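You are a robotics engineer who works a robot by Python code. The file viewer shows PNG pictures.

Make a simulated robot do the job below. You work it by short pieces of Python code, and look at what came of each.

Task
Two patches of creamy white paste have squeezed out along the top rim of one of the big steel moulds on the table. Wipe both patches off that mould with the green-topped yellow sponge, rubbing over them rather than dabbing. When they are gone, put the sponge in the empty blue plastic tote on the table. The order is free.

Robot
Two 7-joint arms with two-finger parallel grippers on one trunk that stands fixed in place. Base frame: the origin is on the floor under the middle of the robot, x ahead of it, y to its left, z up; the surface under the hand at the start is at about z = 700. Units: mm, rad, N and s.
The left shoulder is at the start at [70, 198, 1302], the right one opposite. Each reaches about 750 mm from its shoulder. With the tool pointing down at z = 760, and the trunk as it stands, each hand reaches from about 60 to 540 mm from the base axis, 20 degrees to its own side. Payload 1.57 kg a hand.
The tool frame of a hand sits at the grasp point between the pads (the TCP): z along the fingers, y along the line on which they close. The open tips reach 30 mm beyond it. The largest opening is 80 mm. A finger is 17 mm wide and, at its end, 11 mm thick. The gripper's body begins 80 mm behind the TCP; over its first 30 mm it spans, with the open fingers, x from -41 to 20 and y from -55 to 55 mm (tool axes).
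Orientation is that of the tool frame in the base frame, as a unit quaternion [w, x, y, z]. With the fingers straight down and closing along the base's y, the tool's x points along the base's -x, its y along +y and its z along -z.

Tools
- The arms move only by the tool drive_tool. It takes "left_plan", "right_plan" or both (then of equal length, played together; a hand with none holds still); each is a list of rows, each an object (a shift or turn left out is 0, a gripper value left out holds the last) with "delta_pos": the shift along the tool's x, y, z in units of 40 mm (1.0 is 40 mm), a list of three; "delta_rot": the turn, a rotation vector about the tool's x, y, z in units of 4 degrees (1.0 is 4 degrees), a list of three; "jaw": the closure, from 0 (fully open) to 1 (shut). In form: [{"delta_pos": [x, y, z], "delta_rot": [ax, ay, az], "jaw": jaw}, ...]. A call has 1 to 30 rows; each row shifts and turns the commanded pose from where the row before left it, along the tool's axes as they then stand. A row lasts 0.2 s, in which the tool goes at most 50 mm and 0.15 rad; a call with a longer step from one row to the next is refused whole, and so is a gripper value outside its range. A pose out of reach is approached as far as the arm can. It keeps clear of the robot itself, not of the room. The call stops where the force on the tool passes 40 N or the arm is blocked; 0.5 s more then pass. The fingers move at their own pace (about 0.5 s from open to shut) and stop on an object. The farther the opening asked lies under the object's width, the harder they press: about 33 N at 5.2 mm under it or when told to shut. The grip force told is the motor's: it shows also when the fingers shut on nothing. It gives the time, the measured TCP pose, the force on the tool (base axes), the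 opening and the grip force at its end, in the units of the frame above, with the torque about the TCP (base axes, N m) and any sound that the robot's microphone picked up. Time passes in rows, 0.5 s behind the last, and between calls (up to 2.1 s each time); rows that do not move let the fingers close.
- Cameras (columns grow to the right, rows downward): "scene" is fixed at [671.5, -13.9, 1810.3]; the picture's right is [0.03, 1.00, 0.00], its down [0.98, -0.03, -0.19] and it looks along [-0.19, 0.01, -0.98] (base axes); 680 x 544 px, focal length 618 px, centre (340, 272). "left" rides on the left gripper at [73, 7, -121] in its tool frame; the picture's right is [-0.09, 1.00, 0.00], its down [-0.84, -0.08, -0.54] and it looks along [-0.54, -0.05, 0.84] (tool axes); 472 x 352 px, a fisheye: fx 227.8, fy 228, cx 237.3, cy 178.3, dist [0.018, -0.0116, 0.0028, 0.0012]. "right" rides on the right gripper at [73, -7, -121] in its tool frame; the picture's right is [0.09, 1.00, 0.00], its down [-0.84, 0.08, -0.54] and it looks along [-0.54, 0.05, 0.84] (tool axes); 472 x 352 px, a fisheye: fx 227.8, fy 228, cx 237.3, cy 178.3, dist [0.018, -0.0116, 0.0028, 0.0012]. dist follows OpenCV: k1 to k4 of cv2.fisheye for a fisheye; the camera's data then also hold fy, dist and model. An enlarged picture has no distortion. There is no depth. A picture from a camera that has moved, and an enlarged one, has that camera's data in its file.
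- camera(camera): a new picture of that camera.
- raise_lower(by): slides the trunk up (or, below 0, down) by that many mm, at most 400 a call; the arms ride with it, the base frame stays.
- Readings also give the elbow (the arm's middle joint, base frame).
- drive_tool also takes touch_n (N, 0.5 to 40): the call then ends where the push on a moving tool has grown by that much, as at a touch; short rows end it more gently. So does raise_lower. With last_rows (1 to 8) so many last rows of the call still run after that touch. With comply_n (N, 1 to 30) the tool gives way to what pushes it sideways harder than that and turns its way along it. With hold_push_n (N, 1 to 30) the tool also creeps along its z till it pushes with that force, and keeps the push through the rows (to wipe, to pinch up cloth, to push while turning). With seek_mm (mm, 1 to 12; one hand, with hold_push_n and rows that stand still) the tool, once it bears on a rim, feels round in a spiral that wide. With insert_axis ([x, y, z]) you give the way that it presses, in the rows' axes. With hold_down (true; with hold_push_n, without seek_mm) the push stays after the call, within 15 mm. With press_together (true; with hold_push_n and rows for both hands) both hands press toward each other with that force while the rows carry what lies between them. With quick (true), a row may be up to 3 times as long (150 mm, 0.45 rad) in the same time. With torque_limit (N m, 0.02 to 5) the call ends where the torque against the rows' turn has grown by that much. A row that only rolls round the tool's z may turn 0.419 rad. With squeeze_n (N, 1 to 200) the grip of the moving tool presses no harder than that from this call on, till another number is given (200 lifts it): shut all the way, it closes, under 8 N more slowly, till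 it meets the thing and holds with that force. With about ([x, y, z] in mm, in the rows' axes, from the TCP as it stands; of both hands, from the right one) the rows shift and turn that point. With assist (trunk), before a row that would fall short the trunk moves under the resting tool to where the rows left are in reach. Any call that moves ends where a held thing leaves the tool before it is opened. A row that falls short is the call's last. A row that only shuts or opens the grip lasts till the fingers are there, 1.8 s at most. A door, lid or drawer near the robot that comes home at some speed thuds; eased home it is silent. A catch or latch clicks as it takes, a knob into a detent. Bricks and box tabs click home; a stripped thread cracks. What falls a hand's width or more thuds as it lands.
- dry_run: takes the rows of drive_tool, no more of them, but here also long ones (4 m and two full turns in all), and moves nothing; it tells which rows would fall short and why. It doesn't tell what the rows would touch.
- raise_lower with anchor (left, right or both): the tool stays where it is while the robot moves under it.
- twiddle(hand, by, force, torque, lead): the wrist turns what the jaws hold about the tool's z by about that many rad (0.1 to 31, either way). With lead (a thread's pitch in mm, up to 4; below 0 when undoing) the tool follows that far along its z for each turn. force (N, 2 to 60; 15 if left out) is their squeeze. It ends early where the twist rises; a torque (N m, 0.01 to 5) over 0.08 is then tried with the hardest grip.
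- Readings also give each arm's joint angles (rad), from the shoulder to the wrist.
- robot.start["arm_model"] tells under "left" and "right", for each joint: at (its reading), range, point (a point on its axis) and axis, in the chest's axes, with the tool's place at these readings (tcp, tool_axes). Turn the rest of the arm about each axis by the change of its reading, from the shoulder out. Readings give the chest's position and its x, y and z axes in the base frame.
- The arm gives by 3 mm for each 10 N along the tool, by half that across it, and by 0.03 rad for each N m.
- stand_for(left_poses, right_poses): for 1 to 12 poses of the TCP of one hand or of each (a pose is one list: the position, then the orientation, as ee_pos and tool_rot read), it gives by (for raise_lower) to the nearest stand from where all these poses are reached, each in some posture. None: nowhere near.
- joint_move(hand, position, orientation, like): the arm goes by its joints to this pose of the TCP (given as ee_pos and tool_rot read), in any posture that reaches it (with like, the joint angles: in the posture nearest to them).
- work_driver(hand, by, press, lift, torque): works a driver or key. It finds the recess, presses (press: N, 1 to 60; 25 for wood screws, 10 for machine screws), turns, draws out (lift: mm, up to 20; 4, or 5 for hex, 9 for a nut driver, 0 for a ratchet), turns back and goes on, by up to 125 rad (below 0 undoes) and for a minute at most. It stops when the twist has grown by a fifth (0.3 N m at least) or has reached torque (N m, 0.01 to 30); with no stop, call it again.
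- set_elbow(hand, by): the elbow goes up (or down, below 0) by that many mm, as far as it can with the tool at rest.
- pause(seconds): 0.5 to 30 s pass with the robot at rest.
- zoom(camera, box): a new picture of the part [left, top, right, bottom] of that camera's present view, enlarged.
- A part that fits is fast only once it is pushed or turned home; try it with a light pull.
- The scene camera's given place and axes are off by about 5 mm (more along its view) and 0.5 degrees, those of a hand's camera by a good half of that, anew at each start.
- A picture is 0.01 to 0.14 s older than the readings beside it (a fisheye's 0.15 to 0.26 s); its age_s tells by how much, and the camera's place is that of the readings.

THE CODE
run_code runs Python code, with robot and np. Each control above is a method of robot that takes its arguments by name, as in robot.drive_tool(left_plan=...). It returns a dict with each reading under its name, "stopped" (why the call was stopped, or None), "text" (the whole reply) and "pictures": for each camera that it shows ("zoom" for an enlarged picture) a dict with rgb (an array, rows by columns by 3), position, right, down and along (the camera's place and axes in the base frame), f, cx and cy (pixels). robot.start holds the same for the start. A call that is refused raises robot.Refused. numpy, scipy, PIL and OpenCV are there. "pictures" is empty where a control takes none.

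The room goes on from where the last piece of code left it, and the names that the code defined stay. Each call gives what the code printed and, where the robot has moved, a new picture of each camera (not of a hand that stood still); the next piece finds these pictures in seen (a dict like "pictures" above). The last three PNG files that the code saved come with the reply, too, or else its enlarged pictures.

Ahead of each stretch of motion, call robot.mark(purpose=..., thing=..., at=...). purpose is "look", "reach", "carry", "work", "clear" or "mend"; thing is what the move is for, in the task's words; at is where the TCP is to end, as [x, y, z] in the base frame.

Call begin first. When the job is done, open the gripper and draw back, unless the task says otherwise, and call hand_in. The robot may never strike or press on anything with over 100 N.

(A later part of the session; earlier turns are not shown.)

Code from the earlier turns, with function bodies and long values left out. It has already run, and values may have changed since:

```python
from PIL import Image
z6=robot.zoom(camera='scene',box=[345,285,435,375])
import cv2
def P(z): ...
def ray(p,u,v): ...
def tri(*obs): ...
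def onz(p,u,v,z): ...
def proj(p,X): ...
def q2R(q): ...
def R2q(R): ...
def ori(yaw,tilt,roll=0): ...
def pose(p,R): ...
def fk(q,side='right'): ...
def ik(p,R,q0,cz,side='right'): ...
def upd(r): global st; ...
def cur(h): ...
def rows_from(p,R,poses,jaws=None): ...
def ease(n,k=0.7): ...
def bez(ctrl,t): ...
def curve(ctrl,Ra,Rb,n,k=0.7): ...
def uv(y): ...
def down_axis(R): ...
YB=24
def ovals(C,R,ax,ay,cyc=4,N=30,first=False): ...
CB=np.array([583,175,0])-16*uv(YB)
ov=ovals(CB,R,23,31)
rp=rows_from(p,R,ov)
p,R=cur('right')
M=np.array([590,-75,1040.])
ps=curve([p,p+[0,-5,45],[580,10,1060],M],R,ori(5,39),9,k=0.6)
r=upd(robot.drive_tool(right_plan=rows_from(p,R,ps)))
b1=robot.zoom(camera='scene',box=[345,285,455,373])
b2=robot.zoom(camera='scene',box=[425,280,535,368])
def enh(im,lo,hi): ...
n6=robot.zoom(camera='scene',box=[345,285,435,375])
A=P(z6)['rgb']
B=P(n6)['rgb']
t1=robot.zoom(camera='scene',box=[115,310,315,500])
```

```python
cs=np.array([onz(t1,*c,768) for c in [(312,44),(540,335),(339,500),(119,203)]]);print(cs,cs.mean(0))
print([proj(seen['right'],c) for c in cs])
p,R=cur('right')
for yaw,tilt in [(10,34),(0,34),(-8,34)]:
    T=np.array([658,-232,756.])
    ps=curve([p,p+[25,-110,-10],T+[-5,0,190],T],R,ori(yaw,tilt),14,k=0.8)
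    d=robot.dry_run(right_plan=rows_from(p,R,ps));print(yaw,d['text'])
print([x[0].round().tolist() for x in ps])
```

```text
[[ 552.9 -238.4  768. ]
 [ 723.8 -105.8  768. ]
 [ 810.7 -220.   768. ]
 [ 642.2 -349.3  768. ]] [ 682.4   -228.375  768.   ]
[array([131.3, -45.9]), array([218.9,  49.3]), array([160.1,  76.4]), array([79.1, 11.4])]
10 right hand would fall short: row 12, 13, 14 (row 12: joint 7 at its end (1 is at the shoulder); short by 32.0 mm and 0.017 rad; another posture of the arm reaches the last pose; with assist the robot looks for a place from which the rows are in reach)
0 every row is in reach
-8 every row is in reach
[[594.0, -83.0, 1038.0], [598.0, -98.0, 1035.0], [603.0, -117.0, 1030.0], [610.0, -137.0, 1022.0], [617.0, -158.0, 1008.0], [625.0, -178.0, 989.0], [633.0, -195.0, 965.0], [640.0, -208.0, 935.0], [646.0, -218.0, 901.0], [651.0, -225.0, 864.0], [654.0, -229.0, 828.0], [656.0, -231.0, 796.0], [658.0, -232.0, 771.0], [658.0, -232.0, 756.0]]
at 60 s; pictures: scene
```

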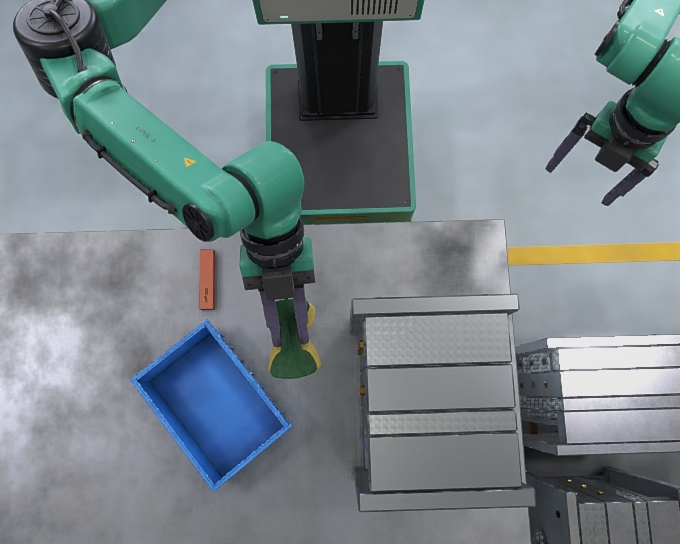

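```python
p,R=cur('right')
RT=ori(-3,35);T=np.array([659,-229,758.])
ps=curve([p,p+[25,-110,-10],T+[-5,0,190],T],R,RT,14,k=0.8)
robot.mark(purpose='carry',thing='green-topped yellow sponge into the blue tote',at=[659,-229,745])
r=upd(robot.drive_tool(right_plan=rows_from(p,R,ps)));print(r['right_ee_pos'],r['right_ft_force'],r['stopped'])
if r['stopped'] is None and abs(r['right_ft_force'][2])<3:
    p,R=cur('right')
    ps=curve([p,[p[0],p[1],742]],R,R,4,k=0)
    r=upd(robot.drive_tool(right_plan=rows_from(p,R,ps),touch_n=2.5));print(r['text'])
t2=robot.zoom(camera='scene',box=[115,310,315,500])
```

```text
[658.5, -231.5, 755.1] [-0.7, -0.5, 0.6] None
time: 65.0
left_ee_pos: [389.4, 338.2, 989.9]
left_tool_rot: [0.082, 0.299, 0.95, -0.025]
left_ft_force: [0.2, -0.1, -0.3]
left_ft_torque: [-0.01, 0.0, -0.04]
left_finger_gap: 80.2
left_grasp_force: 0.1
left_joint angles: [-0.363, 1.522, 0.747, 2.199, 1.759, -1.733, 0.023]
left_elbow: [92.4, 450.2, 1098.0]
right_ee_pos: [657.1, -231.5, 749.5]
right_tool_rot: [0.3, 0.028, 0.954, -0.008]
right_ft_force: [0.7, 0.0, 1.6]
right_ft_torque: [0.0, -0.08, 0.02]
right_finger_gap: 21.8
right_grasp_force: 16.8
right_joint angles: [1.3, 0.574, -1.7, 0.787, -1.803, 0.639, -2.697]
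right_elbow: [285.3, -310.5, 1038.6]
right joints allow a turn about the tool's z of: [5.76, -0.175]
trunk travel left (down, up): [-673.0, 267.0]
chest position: [3.3, 1.1, 1098.7]
chest axes: [[1.0, 0.0, -0.0023], [0.0, 1.0, -0.0006], [0.0023, 0.0006, 1.0]]
stopped in row 4 (right hand): the force on the tool changed by as much as was asked; the commanded pose now lies on the row's line, as far along as the tool got
at 65 s; pictures: scene, right, 114_zoom.png
```

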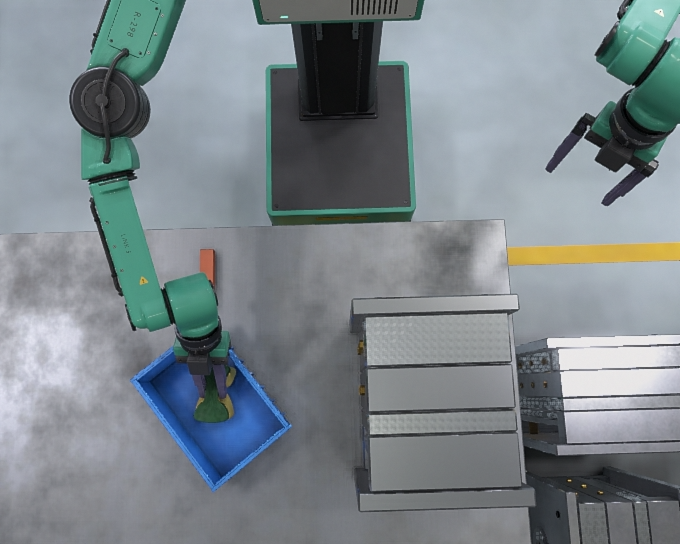

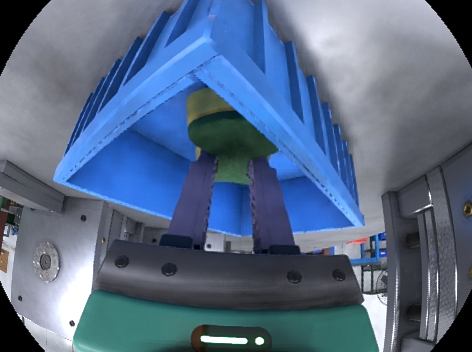

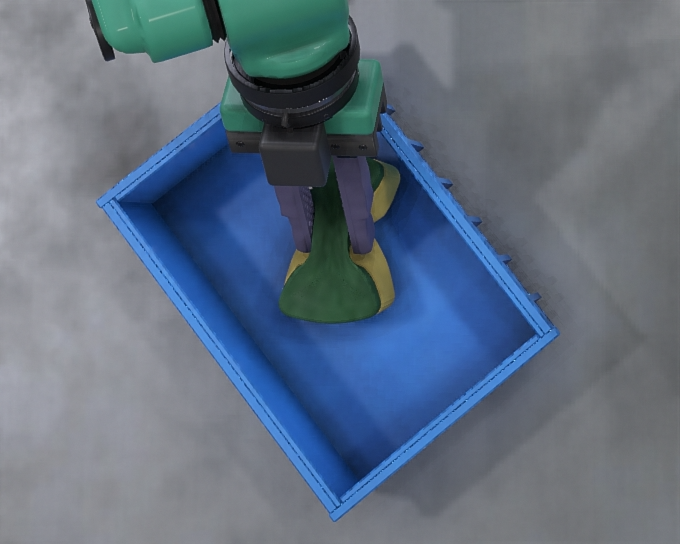

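```python
p,R=cur('right')
p1=p+[2,-7,0]
E=np.array([540,-240,910.])
ps=[(p+[1,-4,0],R),(p1,R),(p1,R),(p1,R)]+curve([p1,p1+[-15,0,90],E],R,R,9,k=0.8)
jaws=[0.5,0.25,0.08,0.08]+[None]*4+[0.0]*5
robot.mark(purpose='clear',thing='green-topped yellow sponge',at=E.tolist())
r=upd(robot.drive_tool(right_plan=rows_from(p,R,ps,jaws)));print(r['text'])
t2=robot.zoom(camera='scene',box=[115,310,315,500])
t3=robot.zoom(camera='scene',box=[335,270,535,430])
```

```text
time: 68.1
left_ee_pos: [389.5, 337.9, 990.0]
left_tool_rot: [0.082, 0.299, 0.95, -0.025]
left_ft_force: [0.0, 0.1, 0.2]
left_ft_torque: [0.01, -0.03, 0.0]
left_finger_gap: 80.2
left_grasp_force: 0.2
left_joint angles: [-0.363, 1.524, 0.747, 2.197, 1.759, -1.731, 0.023]
left_elbow: [91.6, 449.9, 1099.0]
right_ee_pos: [541.5, -241.4, 911.6]
right_tool_rot: [0.3, 0.026, 0.953, -0.01]
right_ft_force: [-0.2, 0.7, -0.2]
right_ft_torque: [-0.04, 0.04, 0.01]
right_finger_gap: 80.0
right_grasp_force: 0.0
right_joint angles: [1.681, 1.148, -1.681, 1.751, -1.937, 1.084, -2.381]
right_elbow: [198.0, -414.9, 1112.7]
right joints allow a turn about the tool's z of: [5.411, -0.524]
trunk travel left (down, up): [-673.0, 267.0]
chest position: [1.2, 1.1, 1099.4]
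chest axes: [[1.0, 0.0, -0.0021], [0.0, 1.0, -0.0003], [0.0021, 0.0003, 1.0]]
at 68 s; pictures: scene, right, 117_zoom.png, 118_zoom.png
```

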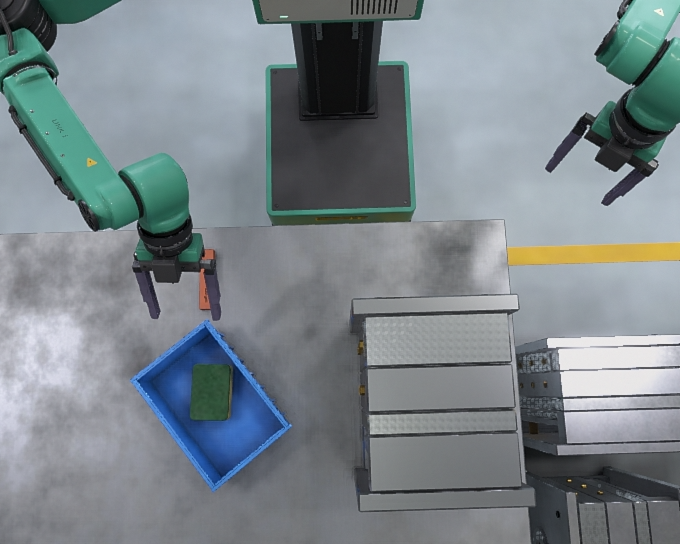

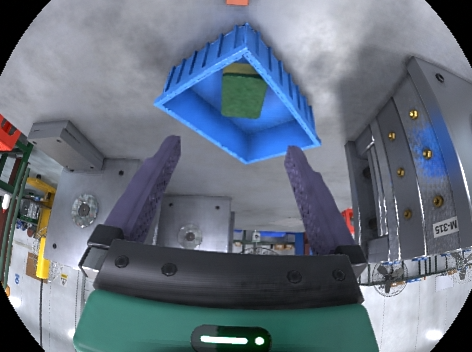

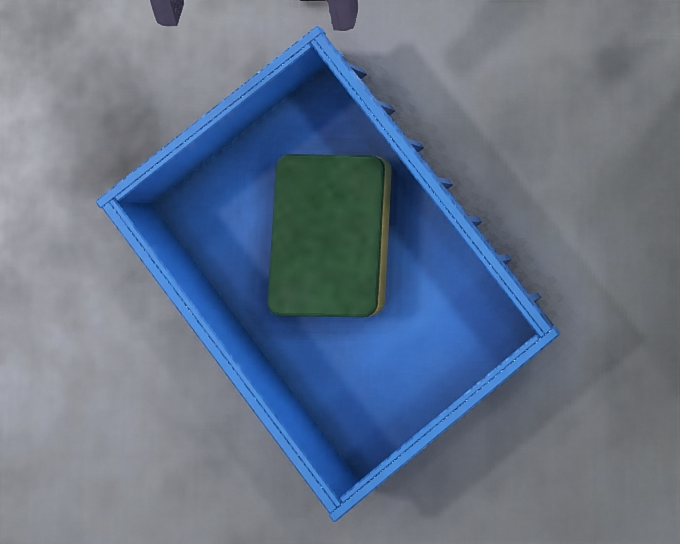

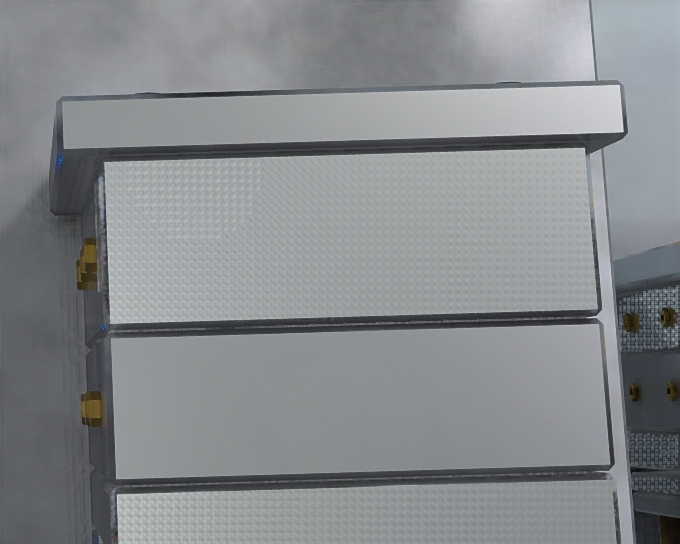

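Request:
hand_in()

```text
Handed in.
```

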